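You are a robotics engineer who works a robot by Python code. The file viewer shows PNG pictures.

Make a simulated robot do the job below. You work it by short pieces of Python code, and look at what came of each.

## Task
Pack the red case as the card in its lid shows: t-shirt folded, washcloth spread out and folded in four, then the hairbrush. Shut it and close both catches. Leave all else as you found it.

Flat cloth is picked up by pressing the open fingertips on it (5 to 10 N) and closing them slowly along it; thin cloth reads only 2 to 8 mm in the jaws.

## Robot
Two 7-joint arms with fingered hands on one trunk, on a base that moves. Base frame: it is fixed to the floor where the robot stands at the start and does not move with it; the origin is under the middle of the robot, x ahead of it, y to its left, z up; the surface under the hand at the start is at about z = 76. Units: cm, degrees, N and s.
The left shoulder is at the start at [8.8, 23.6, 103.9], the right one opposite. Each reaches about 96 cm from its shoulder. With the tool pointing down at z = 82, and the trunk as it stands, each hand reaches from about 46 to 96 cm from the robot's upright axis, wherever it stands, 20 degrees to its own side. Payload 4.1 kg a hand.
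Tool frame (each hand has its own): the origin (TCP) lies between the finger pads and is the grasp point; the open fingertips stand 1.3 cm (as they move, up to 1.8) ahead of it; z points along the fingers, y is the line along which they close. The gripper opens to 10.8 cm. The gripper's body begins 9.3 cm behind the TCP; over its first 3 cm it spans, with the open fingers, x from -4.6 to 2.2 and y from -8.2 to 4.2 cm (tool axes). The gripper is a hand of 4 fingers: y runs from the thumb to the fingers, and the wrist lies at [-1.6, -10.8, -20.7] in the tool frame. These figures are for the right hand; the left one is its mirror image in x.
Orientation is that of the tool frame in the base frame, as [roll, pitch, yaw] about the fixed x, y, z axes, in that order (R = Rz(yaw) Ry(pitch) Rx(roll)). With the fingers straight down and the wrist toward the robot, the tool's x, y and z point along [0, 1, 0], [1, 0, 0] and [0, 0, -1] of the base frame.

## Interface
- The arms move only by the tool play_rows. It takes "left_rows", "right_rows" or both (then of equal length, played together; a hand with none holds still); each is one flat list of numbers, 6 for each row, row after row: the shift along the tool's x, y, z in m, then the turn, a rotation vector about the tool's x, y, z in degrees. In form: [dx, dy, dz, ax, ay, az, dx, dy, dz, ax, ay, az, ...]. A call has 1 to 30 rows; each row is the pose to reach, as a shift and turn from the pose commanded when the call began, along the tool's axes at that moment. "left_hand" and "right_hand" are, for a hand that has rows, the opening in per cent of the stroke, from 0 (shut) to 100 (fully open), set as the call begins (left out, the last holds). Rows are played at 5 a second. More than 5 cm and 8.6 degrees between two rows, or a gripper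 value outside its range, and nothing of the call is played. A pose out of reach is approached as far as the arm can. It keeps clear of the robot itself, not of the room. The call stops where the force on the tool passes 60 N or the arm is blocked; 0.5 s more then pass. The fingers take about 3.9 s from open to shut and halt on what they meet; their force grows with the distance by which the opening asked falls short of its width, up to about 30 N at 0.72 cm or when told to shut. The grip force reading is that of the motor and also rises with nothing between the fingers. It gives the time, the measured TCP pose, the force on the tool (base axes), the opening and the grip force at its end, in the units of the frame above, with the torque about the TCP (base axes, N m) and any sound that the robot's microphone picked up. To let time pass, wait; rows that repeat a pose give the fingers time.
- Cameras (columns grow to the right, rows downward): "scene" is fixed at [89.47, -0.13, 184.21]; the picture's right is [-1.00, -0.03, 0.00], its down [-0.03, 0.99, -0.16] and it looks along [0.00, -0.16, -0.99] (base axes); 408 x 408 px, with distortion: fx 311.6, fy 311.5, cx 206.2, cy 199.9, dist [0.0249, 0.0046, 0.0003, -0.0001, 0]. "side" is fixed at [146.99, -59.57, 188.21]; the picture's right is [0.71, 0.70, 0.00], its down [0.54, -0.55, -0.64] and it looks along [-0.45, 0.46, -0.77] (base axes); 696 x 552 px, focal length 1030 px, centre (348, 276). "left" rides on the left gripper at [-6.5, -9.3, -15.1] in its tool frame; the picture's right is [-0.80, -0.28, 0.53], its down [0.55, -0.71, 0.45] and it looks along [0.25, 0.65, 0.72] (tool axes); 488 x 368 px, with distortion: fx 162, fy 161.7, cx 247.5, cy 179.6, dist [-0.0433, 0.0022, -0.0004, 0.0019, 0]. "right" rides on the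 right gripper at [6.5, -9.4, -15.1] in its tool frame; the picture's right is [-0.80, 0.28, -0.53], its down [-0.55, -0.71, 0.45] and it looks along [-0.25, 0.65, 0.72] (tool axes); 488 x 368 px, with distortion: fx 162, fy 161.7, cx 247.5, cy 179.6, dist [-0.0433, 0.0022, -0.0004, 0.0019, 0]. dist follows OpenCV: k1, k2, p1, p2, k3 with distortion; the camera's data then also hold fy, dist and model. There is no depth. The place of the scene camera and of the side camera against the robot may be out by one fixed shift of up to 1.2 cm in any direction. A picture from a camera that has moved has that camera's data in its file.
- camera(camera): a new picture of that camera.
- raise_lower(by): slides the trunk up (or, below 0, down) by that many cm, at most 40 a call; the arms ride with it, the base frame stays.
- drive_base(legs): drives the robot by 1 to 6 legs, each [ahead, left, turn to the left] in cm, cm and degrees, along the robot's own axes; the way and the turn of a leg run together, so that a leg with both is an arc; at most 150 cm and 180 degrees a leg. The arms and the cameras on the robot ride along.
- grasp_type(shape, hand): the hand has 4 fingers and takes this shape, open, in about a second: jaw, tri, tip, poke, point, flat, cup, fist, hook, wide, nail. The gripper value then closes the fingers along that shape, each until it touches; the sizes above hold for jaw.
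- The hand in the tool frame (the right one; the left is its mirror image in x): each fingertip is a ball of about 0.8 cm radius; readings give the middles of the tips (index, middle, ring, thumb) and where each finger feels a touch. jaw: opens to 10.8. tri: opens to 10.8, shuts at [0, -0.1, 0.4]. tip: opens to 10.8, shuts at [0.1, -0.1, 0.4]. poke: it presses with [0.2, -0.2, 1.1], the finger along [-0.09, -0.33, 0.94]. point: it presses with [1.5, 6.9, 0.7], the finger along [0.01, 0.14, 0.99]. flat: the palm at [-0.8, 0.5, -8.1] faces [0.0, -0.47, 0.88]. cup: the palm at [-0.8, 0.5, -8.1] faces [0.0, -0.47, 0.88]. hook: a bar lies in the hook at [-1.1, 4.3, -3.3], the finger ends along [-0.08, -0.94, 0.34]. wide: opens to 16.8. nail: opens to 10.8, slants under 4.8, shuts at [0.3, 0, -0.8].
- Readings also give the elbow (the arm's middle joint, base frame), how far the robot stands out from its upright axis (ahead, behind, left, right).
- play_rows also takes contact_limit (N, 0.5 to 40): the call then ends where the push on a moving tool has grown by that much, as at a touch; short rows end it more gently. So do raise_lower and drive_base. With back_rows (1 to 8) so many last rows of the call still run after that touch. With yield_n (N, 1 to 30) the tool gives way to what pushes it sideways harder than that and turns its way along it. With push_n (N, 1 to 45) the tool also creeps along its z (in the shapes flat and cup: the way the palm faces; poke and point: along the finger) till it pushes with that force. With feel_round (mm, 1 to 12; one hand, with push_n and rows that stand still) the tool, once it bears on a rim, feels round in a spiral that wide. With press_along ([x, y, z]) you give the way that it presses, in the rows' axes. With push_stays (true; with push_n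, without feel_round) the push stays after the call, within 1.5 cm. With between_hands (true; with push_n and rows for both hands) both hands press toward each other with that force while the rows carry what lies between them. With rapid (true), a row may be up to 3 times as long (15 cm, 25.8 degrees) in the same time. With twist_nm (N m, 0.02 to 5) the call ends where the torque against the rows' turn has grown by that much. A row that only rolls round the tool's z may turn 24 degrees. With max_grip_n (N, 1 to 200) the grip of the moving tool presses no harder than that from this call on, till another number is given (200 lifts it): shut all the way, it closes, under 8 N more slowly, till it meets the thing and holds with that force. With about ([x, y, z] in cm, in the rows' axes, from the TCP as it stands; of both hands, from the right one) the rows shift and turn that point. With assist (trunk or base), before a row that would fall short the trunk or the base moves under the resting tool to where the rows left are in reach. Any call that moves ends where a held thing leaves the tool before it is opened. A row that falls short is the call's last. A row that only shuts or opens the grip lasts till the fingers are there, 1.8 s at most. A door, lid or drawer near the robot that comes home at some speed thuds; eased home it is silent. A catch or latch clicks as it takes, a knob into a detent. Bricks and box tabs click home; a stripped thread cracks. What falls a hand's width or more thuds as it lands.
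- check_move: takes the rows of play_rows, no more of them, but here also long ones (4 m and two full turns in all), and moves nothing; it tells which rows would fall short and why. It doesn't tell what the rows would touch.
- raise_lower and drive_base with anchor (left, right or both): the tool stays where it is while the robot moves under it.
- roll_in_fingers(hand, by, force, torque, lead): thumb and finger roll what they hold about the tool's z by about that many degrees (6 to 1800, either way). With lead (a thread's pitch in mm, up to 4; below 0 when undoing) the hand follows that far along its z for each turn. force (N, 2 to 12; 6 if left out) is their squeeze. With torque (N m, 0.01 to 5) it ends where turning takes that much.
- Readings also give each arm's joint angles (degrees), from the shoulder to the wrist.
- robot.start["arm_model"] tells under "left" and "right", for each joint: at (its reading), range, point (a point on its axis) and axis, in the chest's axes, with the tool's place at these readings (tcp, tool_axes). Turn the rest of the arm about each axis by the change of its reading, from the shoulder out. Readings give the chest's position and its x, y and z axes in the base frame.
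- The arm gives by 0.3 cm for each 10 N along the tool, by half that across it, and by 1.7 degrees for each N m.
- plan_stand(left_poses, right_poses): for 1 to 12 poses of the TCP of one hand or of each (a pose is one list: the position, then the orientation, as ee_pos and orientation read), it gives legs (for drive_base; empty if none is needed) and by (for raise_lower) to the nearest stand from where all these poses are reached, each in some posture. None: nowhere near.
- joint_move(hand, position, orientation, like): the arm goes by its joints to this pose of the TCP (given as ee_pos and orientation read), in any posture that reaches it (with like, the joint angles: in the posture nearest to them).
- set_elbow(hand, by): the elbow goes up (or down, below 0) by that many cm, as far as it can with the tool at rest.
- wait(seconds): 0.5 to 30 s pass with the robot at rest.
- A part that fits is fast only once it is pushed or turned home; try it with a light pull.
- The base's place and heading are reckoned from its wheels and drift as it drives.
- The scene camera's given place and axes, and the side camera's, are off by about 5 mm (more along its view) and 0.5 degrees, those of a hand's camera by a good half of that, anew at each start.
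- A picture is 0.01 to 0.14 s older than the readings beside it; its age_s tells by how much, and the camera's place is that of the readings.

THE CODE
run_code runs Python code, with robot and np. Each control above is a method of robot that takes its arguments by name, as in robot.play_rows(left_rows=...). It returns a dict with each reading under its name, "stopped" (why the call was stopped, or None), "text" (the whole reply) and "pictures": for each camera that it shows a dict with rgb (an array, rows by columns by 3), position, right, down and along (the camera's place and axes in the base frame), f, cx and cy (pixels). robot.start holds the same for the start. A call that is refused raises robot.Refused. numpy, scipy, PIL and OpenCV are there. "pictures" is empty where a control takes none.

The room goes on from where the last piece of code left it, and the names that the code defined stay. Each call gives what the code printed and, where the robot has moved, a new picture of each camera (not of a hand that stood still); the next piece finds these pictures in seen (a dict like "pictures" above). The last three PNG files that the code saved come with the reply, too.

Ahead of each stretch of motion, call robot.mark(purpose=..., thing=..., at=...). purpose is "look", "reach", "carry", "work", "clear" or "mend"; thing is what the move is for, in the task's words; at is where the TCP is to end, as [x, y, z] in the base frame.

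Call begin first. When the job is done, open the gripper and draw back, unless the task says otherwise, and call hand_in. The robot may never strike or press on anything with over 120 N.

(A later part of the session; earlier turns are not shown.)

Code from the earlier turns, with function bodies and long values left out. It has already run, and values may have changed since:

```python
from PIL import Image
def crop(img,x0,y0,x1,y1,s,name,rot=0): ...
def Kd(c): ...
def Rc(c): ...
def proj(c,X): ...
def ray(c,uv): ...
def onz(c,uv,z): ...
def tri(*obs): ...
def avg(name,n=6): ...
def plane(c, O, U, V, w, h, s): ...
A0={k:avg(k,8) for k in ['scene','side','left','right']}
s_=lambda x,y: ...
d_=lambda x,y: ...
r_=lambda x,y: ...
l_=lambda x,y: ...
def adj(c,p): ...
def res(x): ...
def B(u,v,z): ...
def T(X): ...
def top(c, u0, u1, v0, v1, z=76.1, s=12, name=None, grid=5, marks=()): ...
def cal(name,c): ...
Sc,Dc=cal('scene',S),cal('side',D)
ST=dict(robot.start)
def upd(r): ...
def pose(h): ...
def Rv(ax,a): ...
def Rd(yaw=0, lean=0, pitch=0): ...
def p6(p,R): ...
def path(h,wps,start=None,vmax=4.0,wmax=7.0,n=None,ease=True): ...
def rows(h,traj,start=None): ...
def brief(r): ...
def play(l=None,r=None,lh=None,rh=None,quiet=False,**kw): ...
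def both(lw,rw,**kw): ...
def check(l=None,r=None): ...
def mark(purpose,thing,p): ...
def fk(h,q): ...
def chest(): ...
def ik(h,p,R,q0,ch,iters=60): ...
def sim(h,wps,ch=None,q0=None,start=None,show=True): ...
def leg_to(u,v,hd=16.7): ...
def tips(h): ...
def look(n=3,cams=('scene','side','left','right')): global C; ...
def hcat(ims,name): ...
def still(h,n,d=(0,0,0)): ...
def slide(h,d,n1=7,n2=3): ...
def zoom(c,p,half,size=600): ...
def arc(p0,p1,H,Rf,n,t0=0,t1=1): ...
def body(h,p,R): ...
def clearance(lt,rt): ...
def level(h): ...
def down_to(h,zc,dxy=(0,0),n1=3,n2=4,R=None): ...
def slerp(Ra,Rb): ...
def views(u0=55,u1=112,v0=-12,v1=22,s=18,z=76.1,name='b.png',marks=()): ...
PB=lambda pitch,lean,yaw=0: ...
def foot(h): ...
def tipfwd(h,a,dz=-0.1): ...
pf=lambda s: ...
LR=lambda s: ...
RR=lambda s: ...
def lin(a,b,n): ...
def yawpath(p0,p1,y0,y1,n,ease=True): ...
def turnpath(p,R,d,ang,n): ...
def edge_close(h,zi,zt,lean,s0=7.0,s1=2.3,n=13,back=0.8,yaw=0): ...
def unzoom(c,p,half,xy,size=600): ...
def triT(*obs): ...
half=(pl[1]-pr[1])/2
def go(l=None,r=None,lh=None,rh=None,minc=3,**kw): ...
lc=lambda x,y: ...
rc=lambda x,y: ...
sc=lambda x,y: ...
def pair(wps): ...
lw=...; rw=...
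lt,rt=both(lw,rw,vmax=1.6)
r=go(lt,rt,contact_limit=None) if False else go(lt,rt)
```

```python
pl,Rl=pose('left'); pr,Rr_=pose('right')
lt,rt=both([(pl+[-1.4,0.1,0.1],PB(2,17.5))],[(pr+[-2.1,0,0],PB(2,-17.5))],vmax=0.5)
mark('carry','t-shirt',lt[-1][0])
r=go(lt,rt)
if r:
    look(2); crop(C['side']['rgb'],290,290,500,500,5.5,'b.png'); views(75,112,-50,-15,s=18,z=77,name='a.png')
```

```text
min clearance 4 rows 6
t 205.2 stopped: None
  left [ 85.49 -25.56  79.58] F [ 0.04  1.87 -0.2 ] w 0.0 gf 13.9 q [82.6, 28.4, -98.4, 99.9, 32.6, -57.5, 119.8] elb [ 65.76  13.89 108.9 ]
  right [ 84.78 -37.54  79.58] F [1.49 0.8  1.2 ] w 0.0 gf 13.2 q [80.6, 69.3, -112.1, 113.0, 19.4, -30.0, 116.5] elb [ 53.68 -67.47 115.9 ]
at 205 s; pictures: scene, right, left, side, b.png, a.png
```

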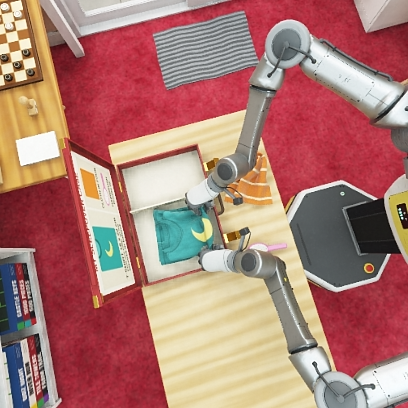

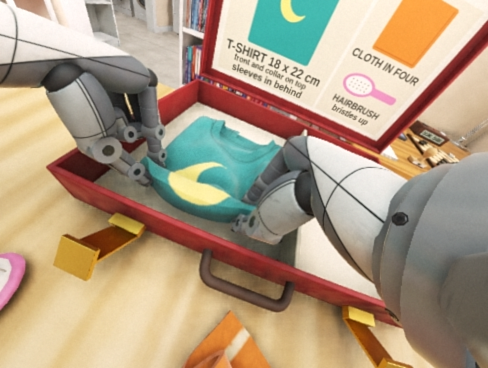

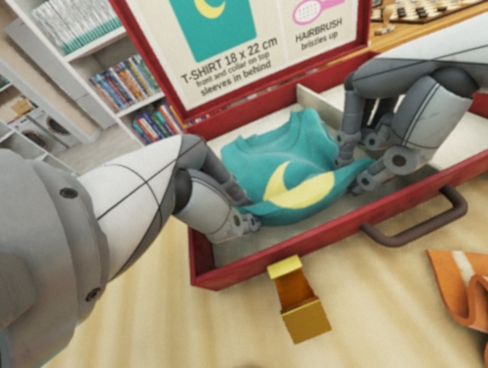

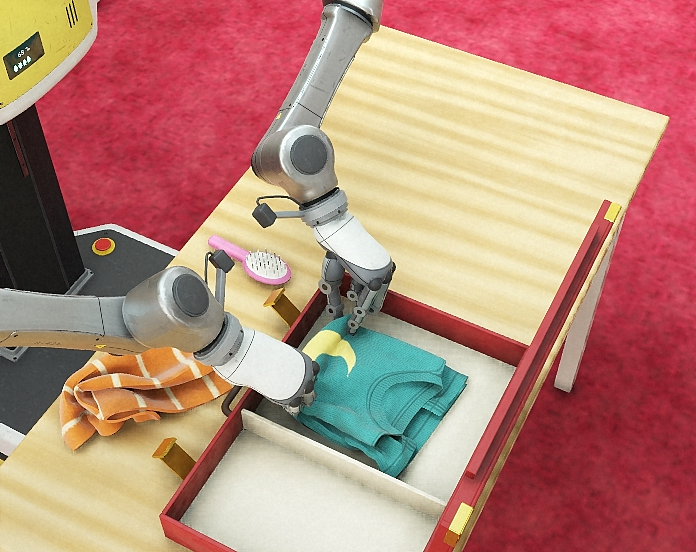

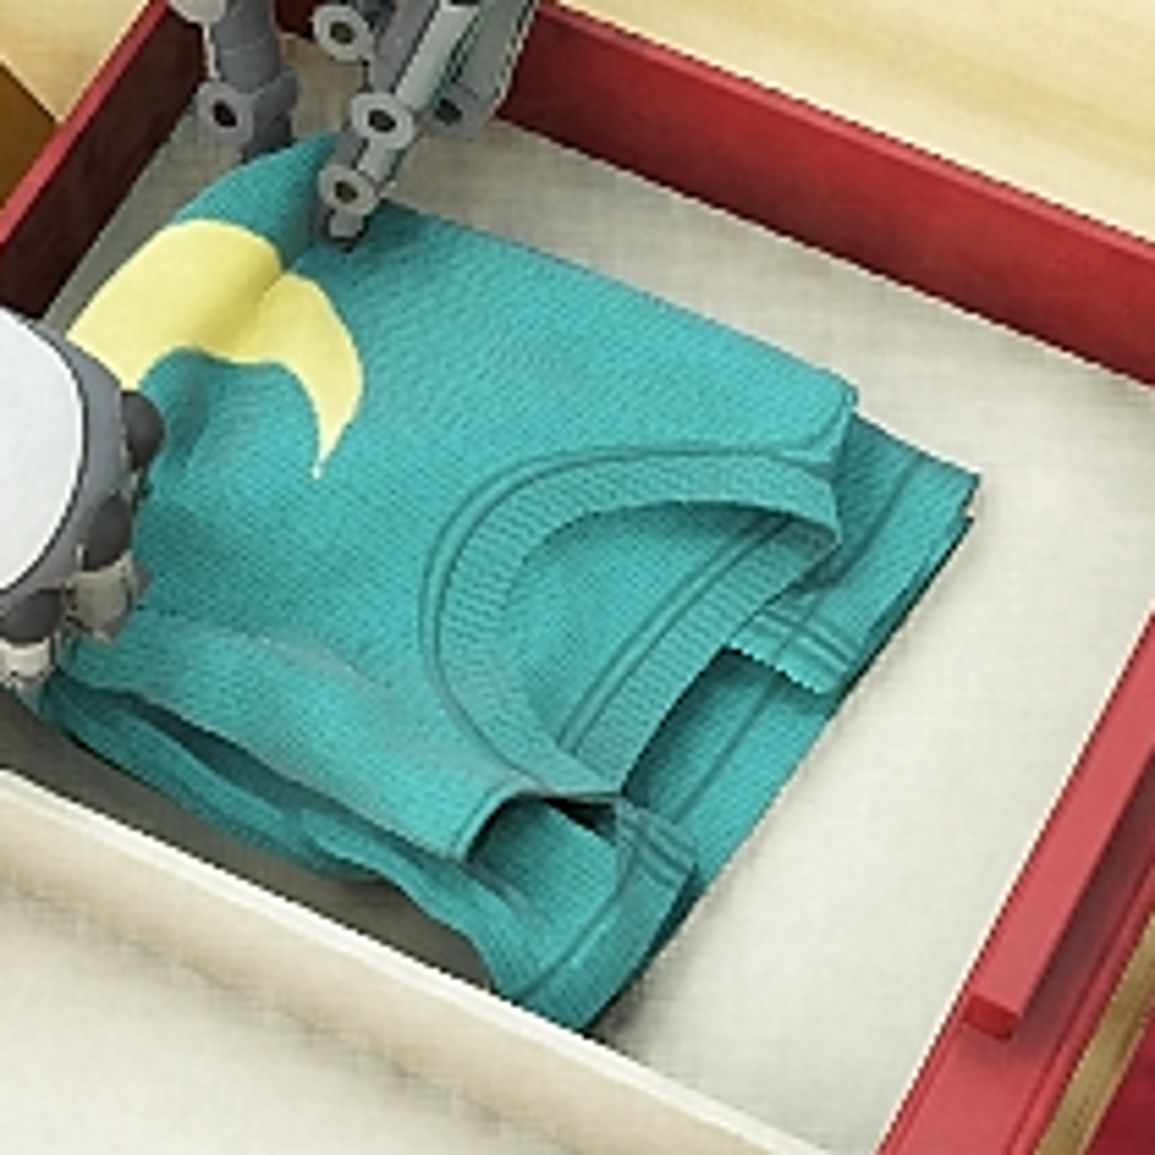

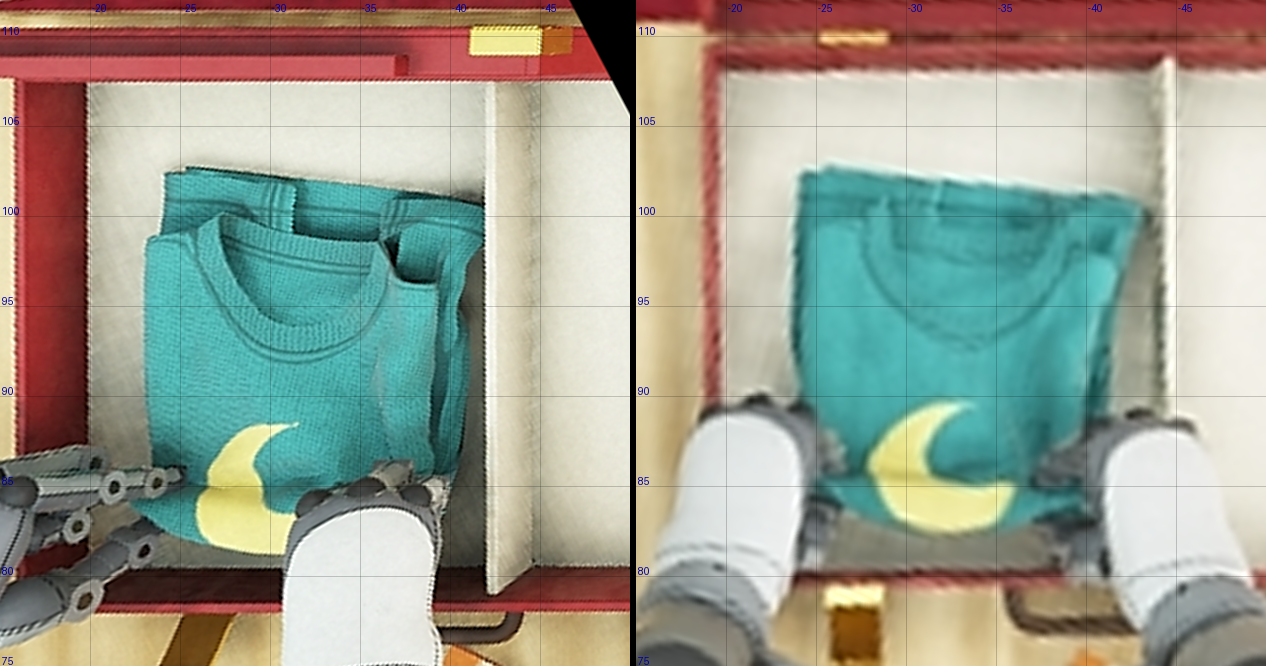

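```python
pl,Rl=pose('left'); pr,Rr_=pose('right')
lt=path('left',[(pl+[0.7,0.1,-0.3],Rl)],n=4); lt+=path('left',[(pl+[0.3,0.6,4],Rl),(pl+[-1.5,4,10],Rl)],start=lt[-1],n=8)
rt=path('right',[(pr+[0.9,0.1,-0.3],Rr_)],n=4); rt+=path('right',[(pr+[0.6,-0.2,4],Rr_),(pr+[-1.5,-4,10],Rr_)],start=rt[-1],n=8)
mark('clear','t-shirt',lt[-1][0])
r=go(lt,rt,24,24)
if r:
    look(3); crop(C['side']['rgb'],290,290,500,500,5.5,'b.png'); views(75,112,-50,-15,s=18,z=77,name='a.png')
```

```text
min clearance 4 rows 12
t 208.1 stopped: None
  left [ 83.92 -21.58  89.63] F [-0.51  0.05 -0.9 ] w 2.4 gf 0.1 q [91.0, 39.0, -95.2, 112.8, 41.7, -60.6, 117.6] elb [ 64.61  18.72 116.7 ]
  right [ 83.23 -41.45  89.64] F [-0.81  0.77  0.5 ] w 2.51 gf 0.1 q [98.2, 79.7, -121.1, 121.3, 35.7, -27.0, 105.0] elb [ 48.51 -69.37 124.1 ]
at 208 s; pictures: scene, right, left, side, b.png, a.png
```

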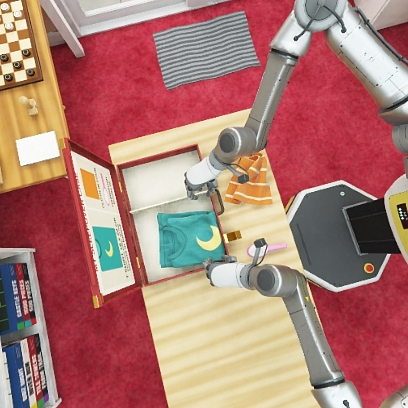

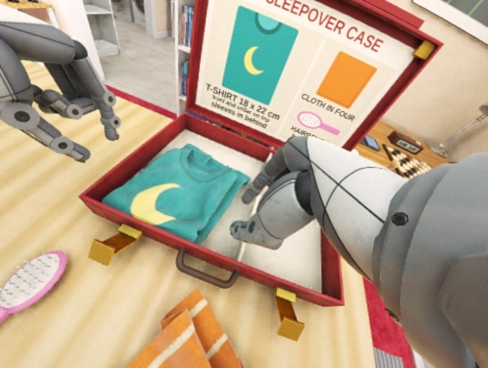

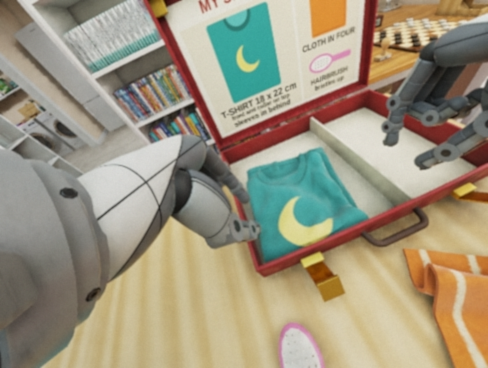

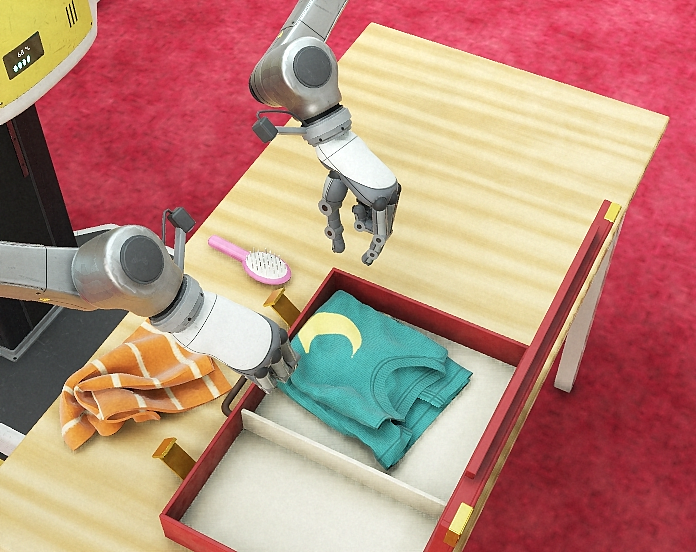

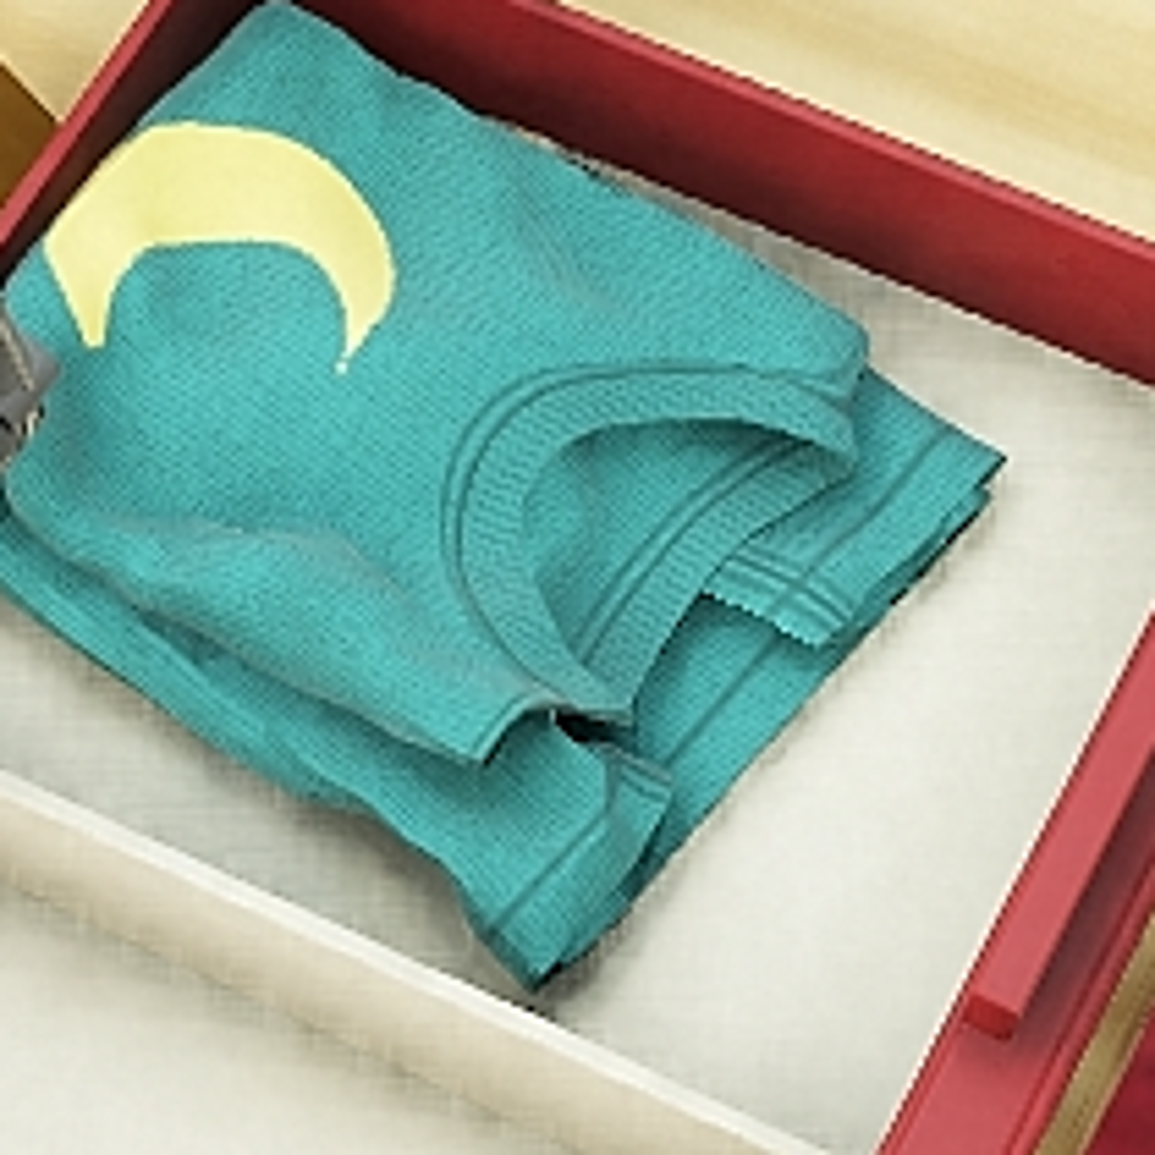

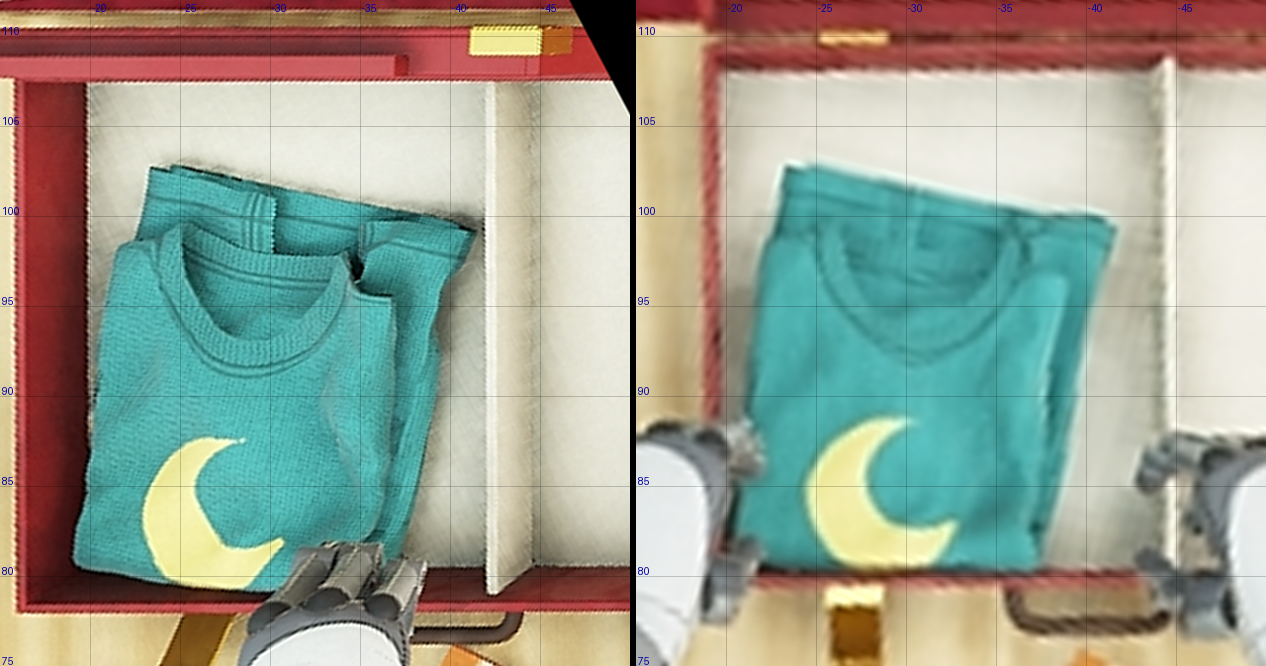

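```python
hcat([Image.fromarray(C['left']['rgb']).crop((225,120,405,300)).resize((720,720),Image.BICUBIC),Image.fromarray(C['right']['rgb']).crop((80,110,260,290)).resize((720,720),Image.BICUBIC)],'a.png')
crop(A0['side']['rgb'],50,305,245,460,7,'b.png')
hcat([top(Dc,53,79,-60,-31,z=76.6,s=26),top(Sc,53,79,-60,-31,z=76.6,s=26)],'c.png')
```

```text
at 208 s; pictures: a.png, b.png, c.png
```

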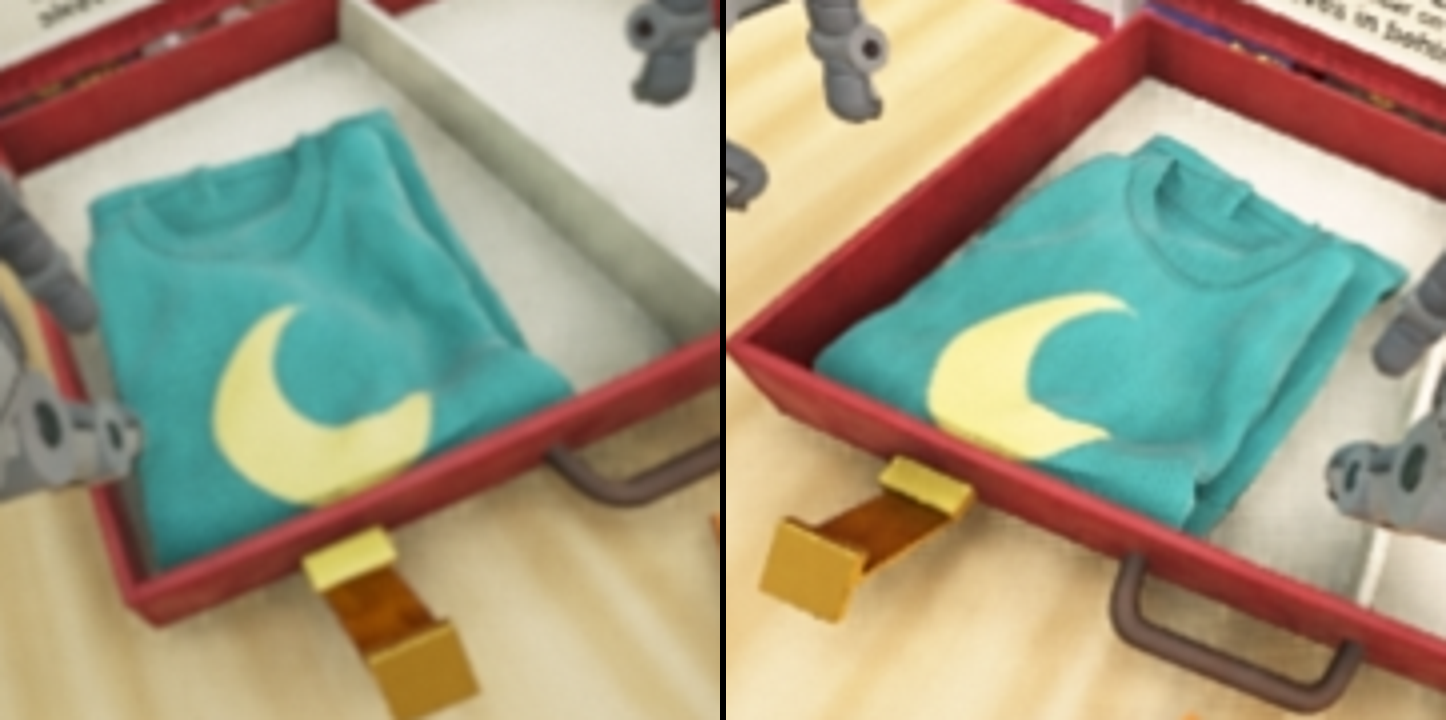

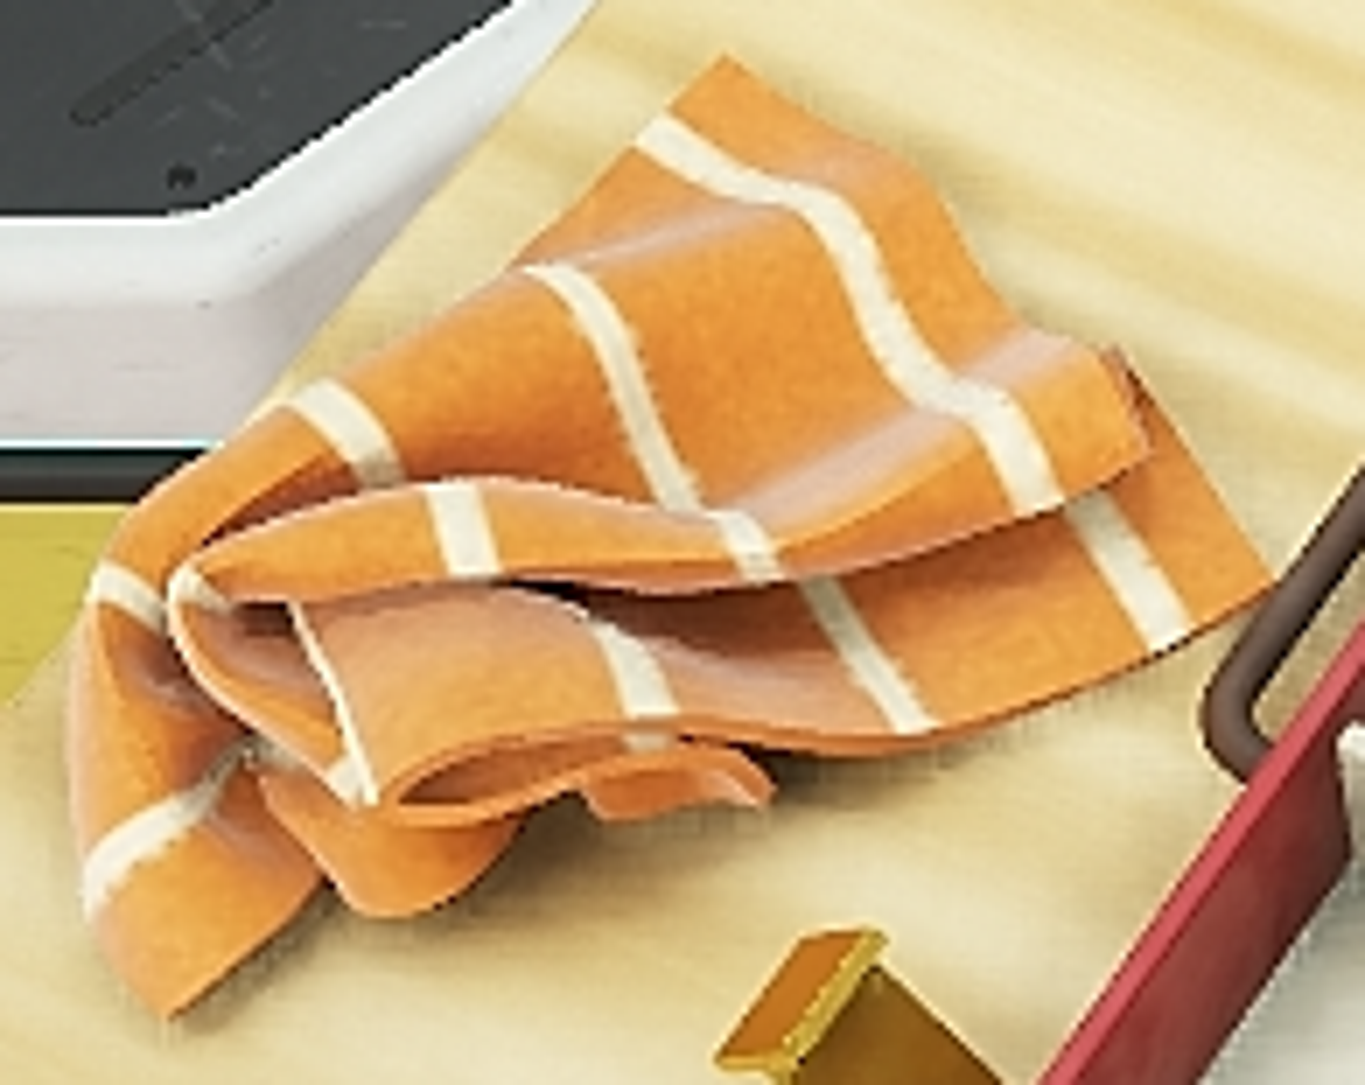

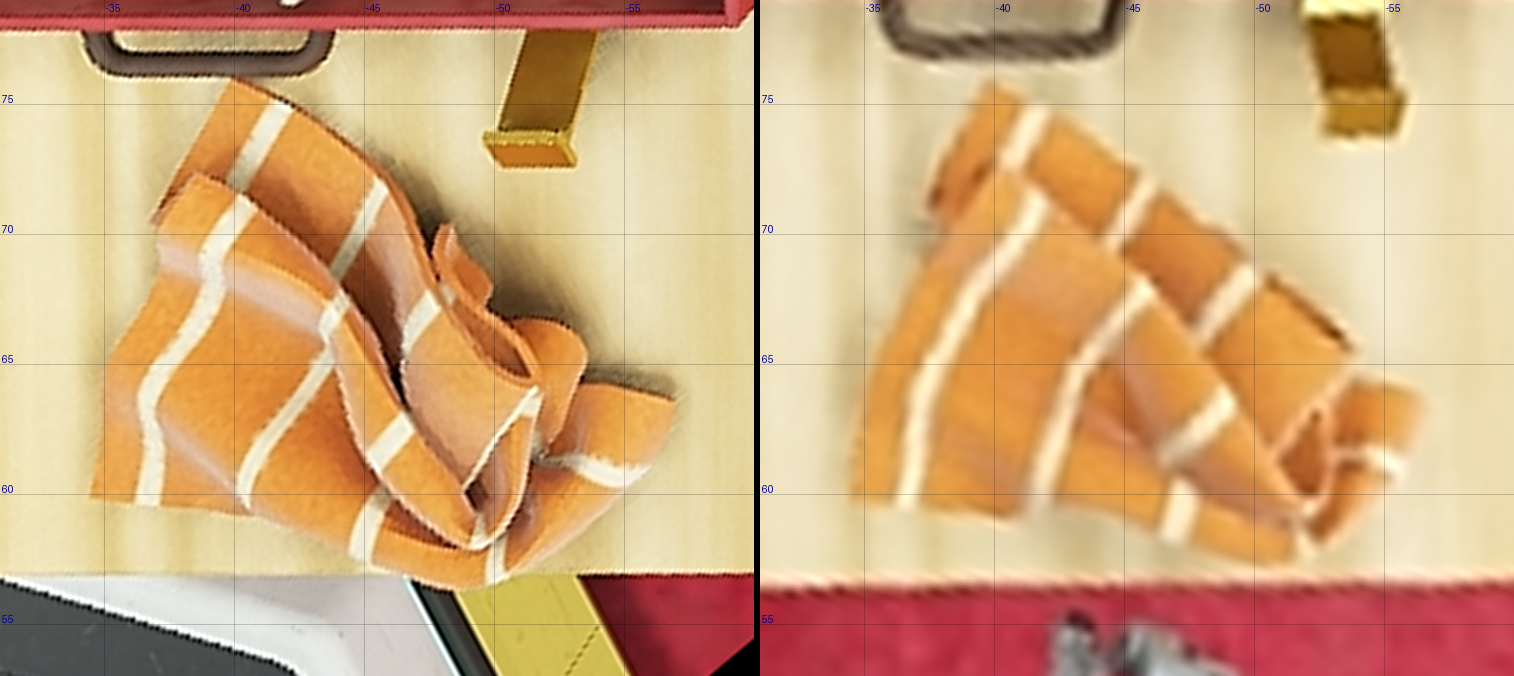

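```python
lt=path('left',[((88.5,-28.5,86),Rd(-45,3)),((89.6,-30,81.8),Rd(-50))],vmax=2.5,wmax=5)
rt=path('right',[((72,-53,88),Rd(35,-8)),((63.5,-56,84),Rd(64,0))],n=len(lt)+4)
mark('mend','t-shirt',(89.6,-30,78.7))
r=go(lt,rt,85,28)
if r:
    r=play(down_to('left',78.45,n1=4,n2=5),None,push_n=6)
    print(tips('left')[[0,3]])
    look(3); views(75,112,-50,-15,s=18,z=77,name='a.png',marks=foot('left'))
    top(C['right'],54,74,-64,-44,z=76.4,s=40,marks=foot('right'),name='b.png',grid=2)
```

```text
min clearance 13 rows 19
t 212.8 stopped: None
  left [ 89.66 -30.01  81.74] F [-1.61  0.9  -0.3 ] w 9.1 gf 0.0 q [97.8, 20.0, -108.4, 80.2, 74.9, -25.5, 46.9] elb [ 66.21   5.61 116.9 ]
  right [ 63.52 -56.02  83.94] F [0.38 0.93 1.9 ] w 2.94 gf 0.1 q [95.1, 105.7, -117.0, 128.0, 121.8, -32.0, -49.8] elb [ 32.37 -75.49 123.4 ]
t 215.1 stopped: None
  left [ 89.68 -29.95  78.57] F [-0.94  1.74  6.8 ] w 8.64 gf 3.6 q [94.2, 18.4, -108.5, 77.8, 71.1, -24.9, 48.0] elb [ 66.34   5.36 114.2 ]
  right [ 63.5  -55.99  83.98] F [1.53 0.58 1.2 ] w 2.94 gf 0.1 q [95.1, 105.6, -117.0, 127.9, 121.9, -32.0, -49.9] elb [ 32.47 -75.52 123.4 ]
[[ 92.48 -33.31  77.94]
 [ 87.06 -26.14  78.15]]
at 215 s; pictures: scene, right, left, side, a.png, b.png
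```

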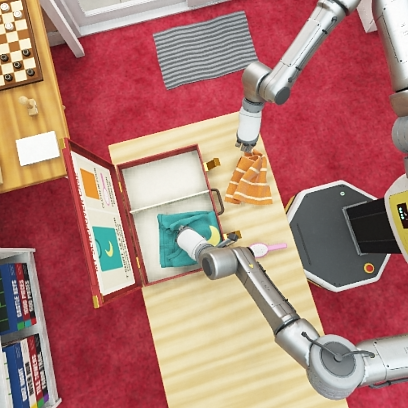

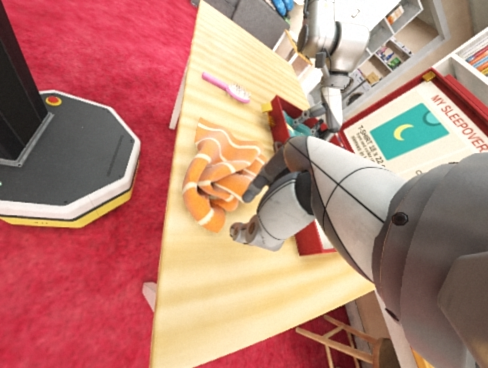

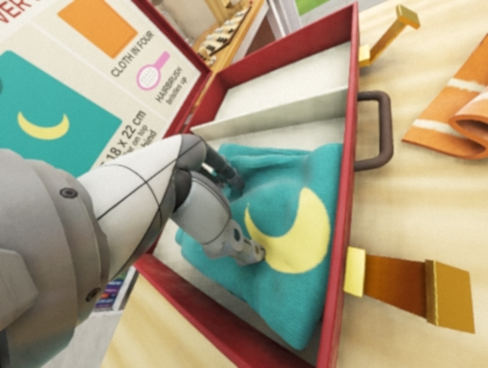

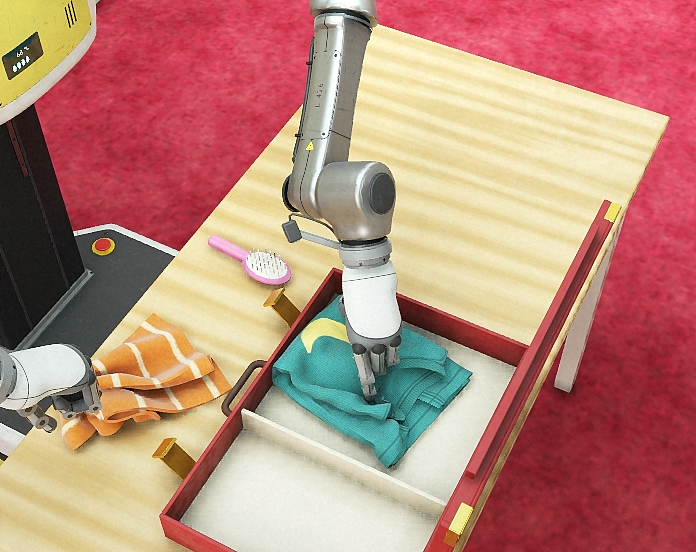

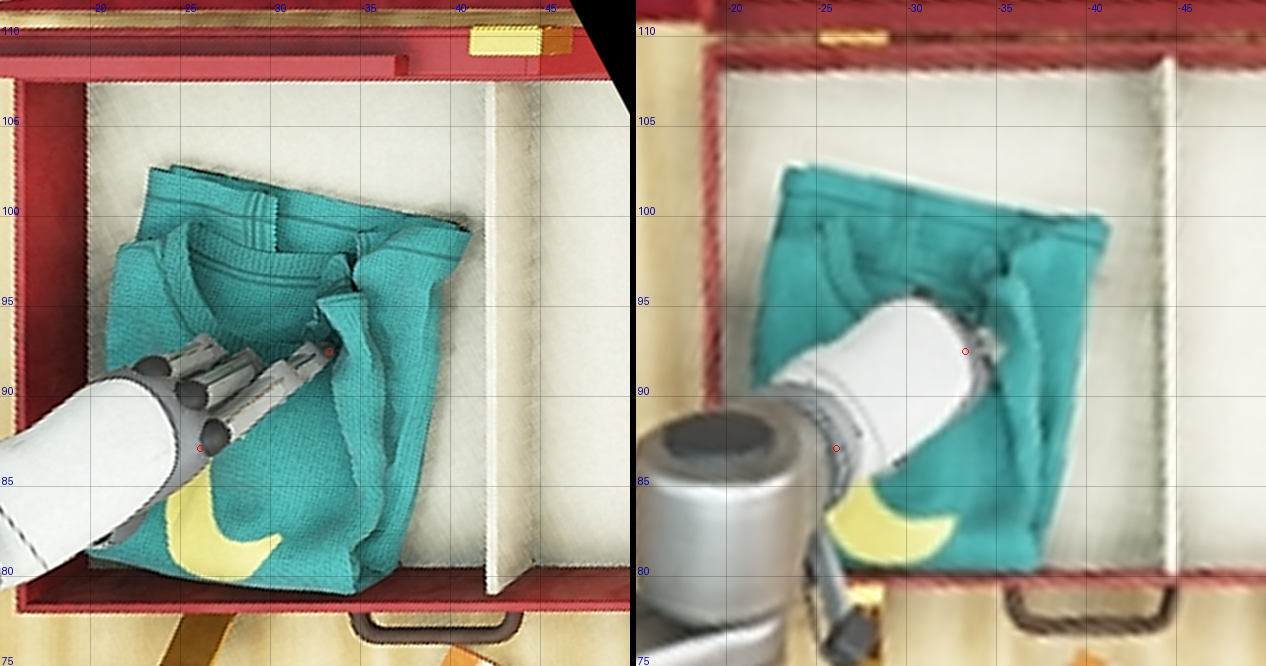

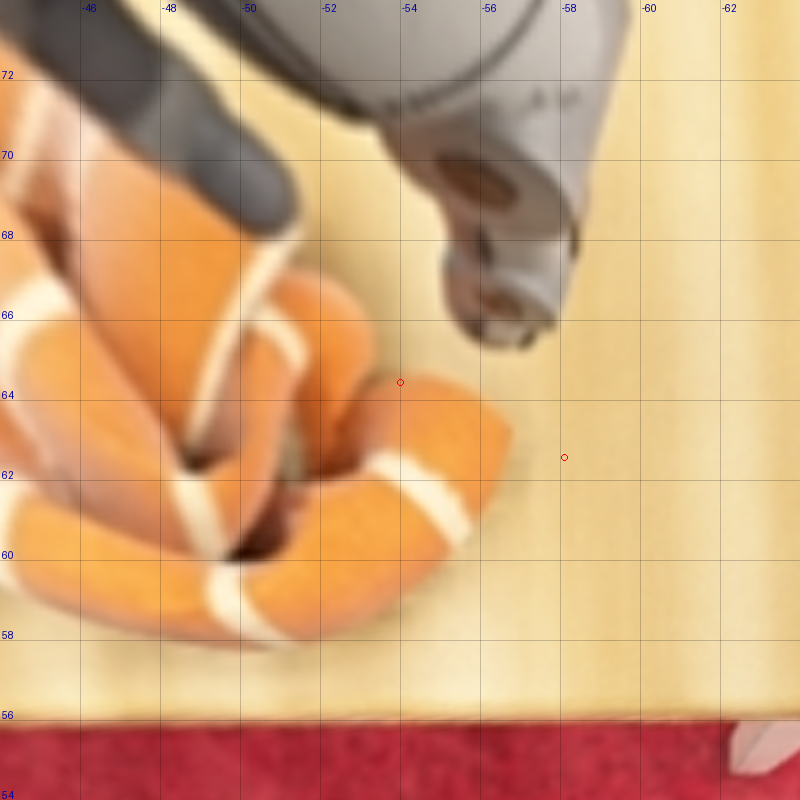

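```python
p,R=pose('left')
mark('mend','t-shirt',p+[3.2,-1.3,0])
r=go(turnpath(p,R,(3.2,-1.3,0),10,8),None,push_n=5)
p,R=pose('left')
lt=path('left',[(p+[0,0,0.9],R)],n=4); lt+=path('left',[(p+[0,0,4.5],R),((84,-30,88),Rd(-30,5))],start=lt[-1],vmax=2.5)
mark('clear','t-shirt',lt[-1][0])
r=go(lt,None)
look(3); crop(C['side']['rgb'],260,270,510,510,4.6,'b.png'); views(75,112,-50,-15,s=18,z=77,name='a.png')
```

```text
min clearance 24 rows 8
t 217.3 stopped: None
  left [ 92.78 -31.3   78.51] F [-3.13  1.04  3.9 ] w 8.4 gf 0.5 q [93.2, 13.5, -107.2, 69.0, 71.0, -29.6, 54.2] elb [ 66.08   2.41 112.6 ]
  right [ 63.5  -56.    83.98] F [1.15 0.7  1.5 ] w 2.94 gf 0.1 q [95.1, 105.6, -117.0, 128.0, 121.8, -32.0, -49.8] elb [ 32.47 -75.52 123.4 ]
min clearance 23 rows 11
t 219.2 stopped: stopped in row 7 (left hand): the held thing left the tool; the commanded pose is now the measured one
  left [ 92.7  -31.25  82.96] F [-1.26 -1.08 -1.4 ] w 9.34 gf 0.1 q [96.5, 16.6, -104.7, 73.2, 72.8, -32.3, 54.3] elb [ 66.14   3.65 115.6 ]
  right [ 63.54 -56.01  83.95] F [1.5  0.49 1.8 ] w 2.94 gf 0.0 q [95.1, 105.7, -117.0, 128.1, 121.8, -32.1, -49.8] elb [ 32.37 -75.49 123.4 ]
at 219 s; pictures: scene, left, side, b.png, a.png
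```

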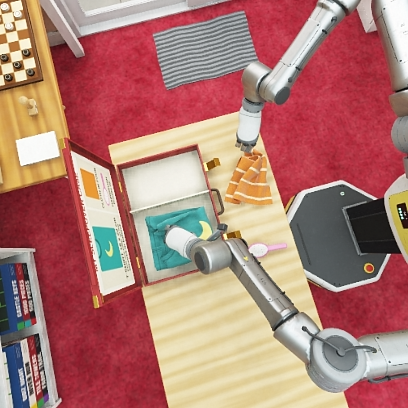

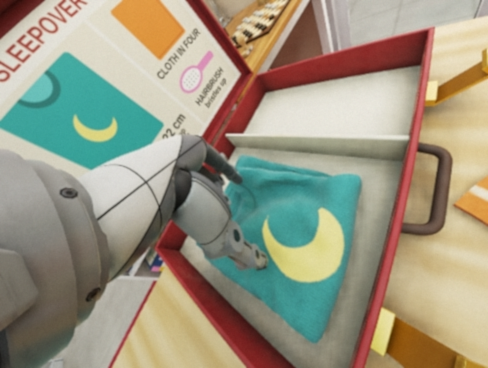

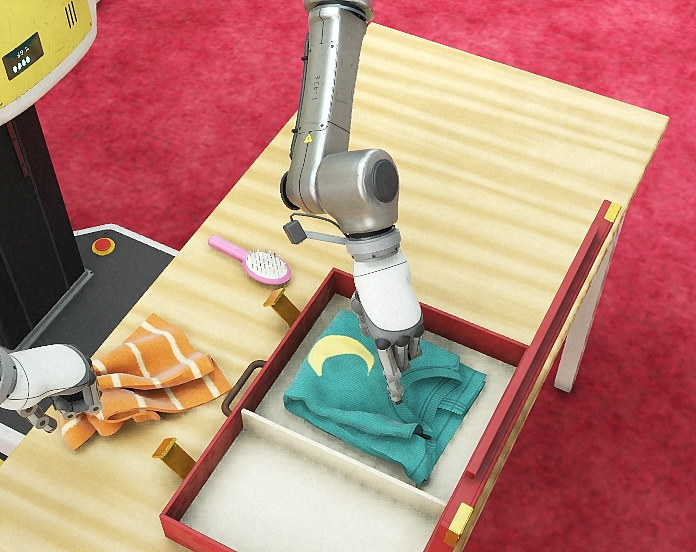

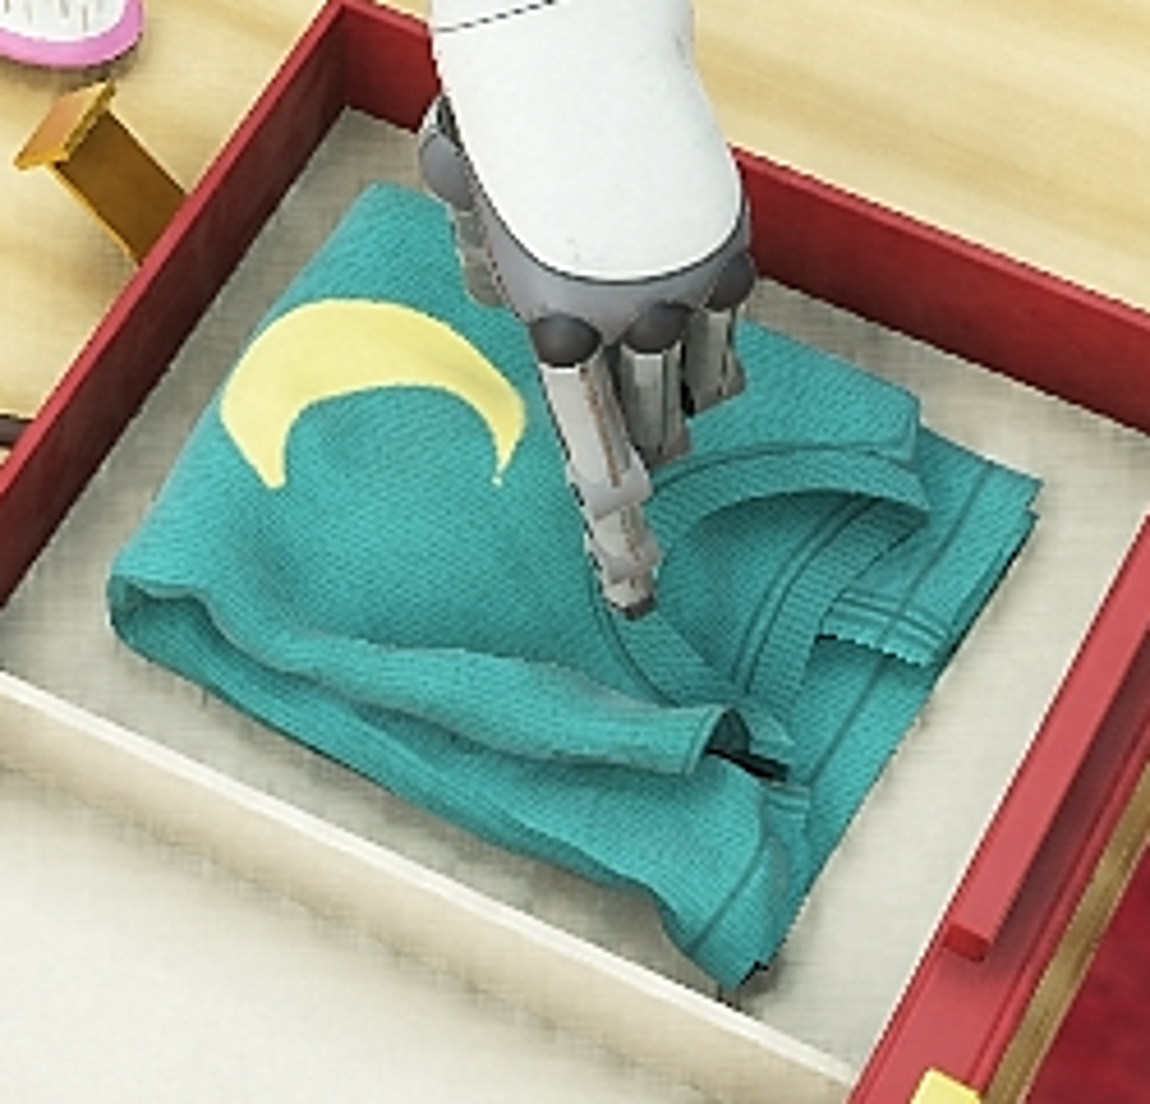

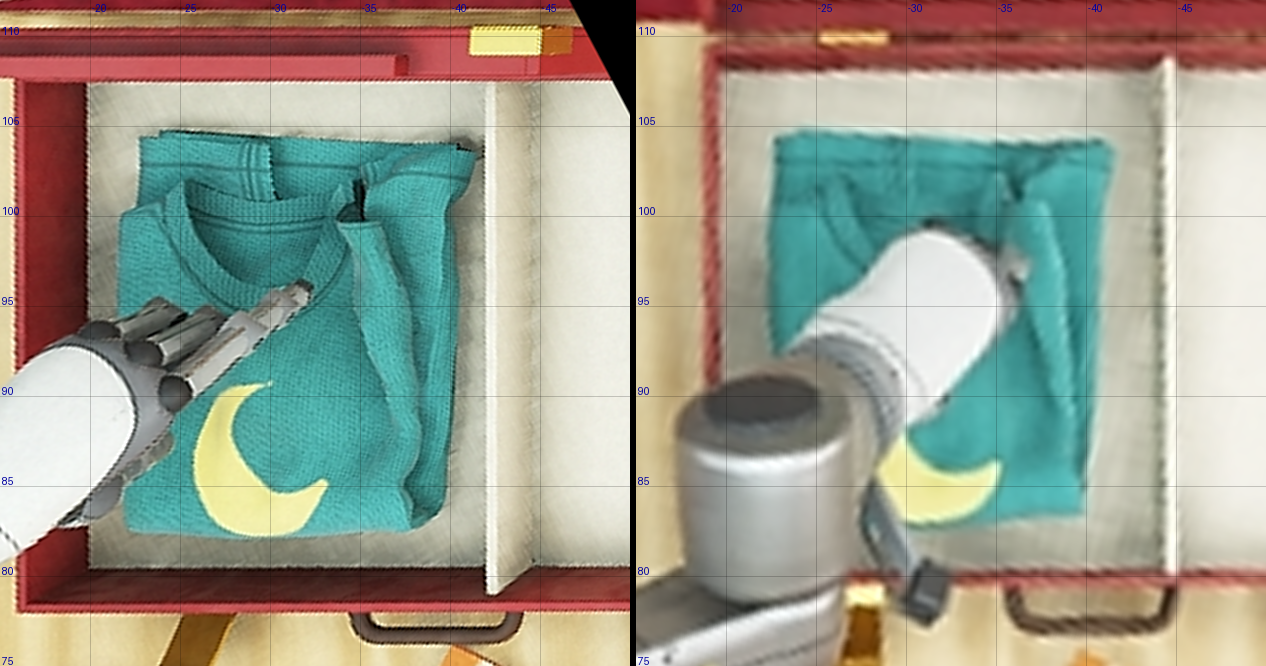

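```python
p,R=pose('left'); print(tips('left')[[0,3]])
idx=np.array(ST['left_fingertips'])[0]
Rs_=Rd(-42,0,-9)
at=lambda q,R:(np.array(q)-R@idx,R)
lt=path('left',[at((96.0,-34.8,79.9),Rs_)],vmax=1.2)
lt+=path('left',[at((96.3,-39.6,79.5),Rs_),at((96,-40.6,83.5),Rs_)],start=lt[-1],vmax=1.0)
mark('mend','t-shirt',at((96.3,-39.6,79.5),Rs_)[0])
r=go(lt,None,quiet=True)
lt=path('left',[((80,-34,89),Rd(-22,5)),((64,-35.5,86),Rd(0,8)),((61,-36,80.2),Rd(0,8))])
rt=path('right',[((62.6,-55.8,80.6),Rd(62,0))],n=len(lt))
mark('reach','washcloth',lt[-1][0])
r=go(lt,rt,34,28)
look(3); crop(C['side']['rgb'],260,270,510,510,4.6,'b.png'); views(75,112,-50,-15,s=18,z=77,name='a.png')
hcat([top(C['left'],53,71,-46,-28,z=76.4,s=38,marks=foot('left'),grid=2),top(C['right'],53,71,-64,-46,z=76.4,s=38,marks=foot('right'),grid=2)],'c.png')
```

```text
[[ 96.9  -34.69  82.56]
 [ 89.   -27.49  82.65]]
min clearance 20 rows 14
min clearance 12 rows 12
t 226.5 stopped: None
  left [ 60.98 -36.15  80.23] F [-1.06  0.63  0.4 ] w 3.54 gf 0.1 q [105.1, 4.3, -107.0, 119.1, 49.1, -78.7, 152.0] elb [ 63.64  -5.73 118.5 ]
  right [ 62.6  -55.81  80.62] F [1.16 0.38 1.5 ] w 2.94 gf 0.0 q [91.3, 103.9, -119.9, 129.1, 117.6, -24.7, -48.0] elb [ 33.51 -75.52 122.9 ]
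at 227 s; pictures: scene, right, left, side, b.png, a.png, c.png
```

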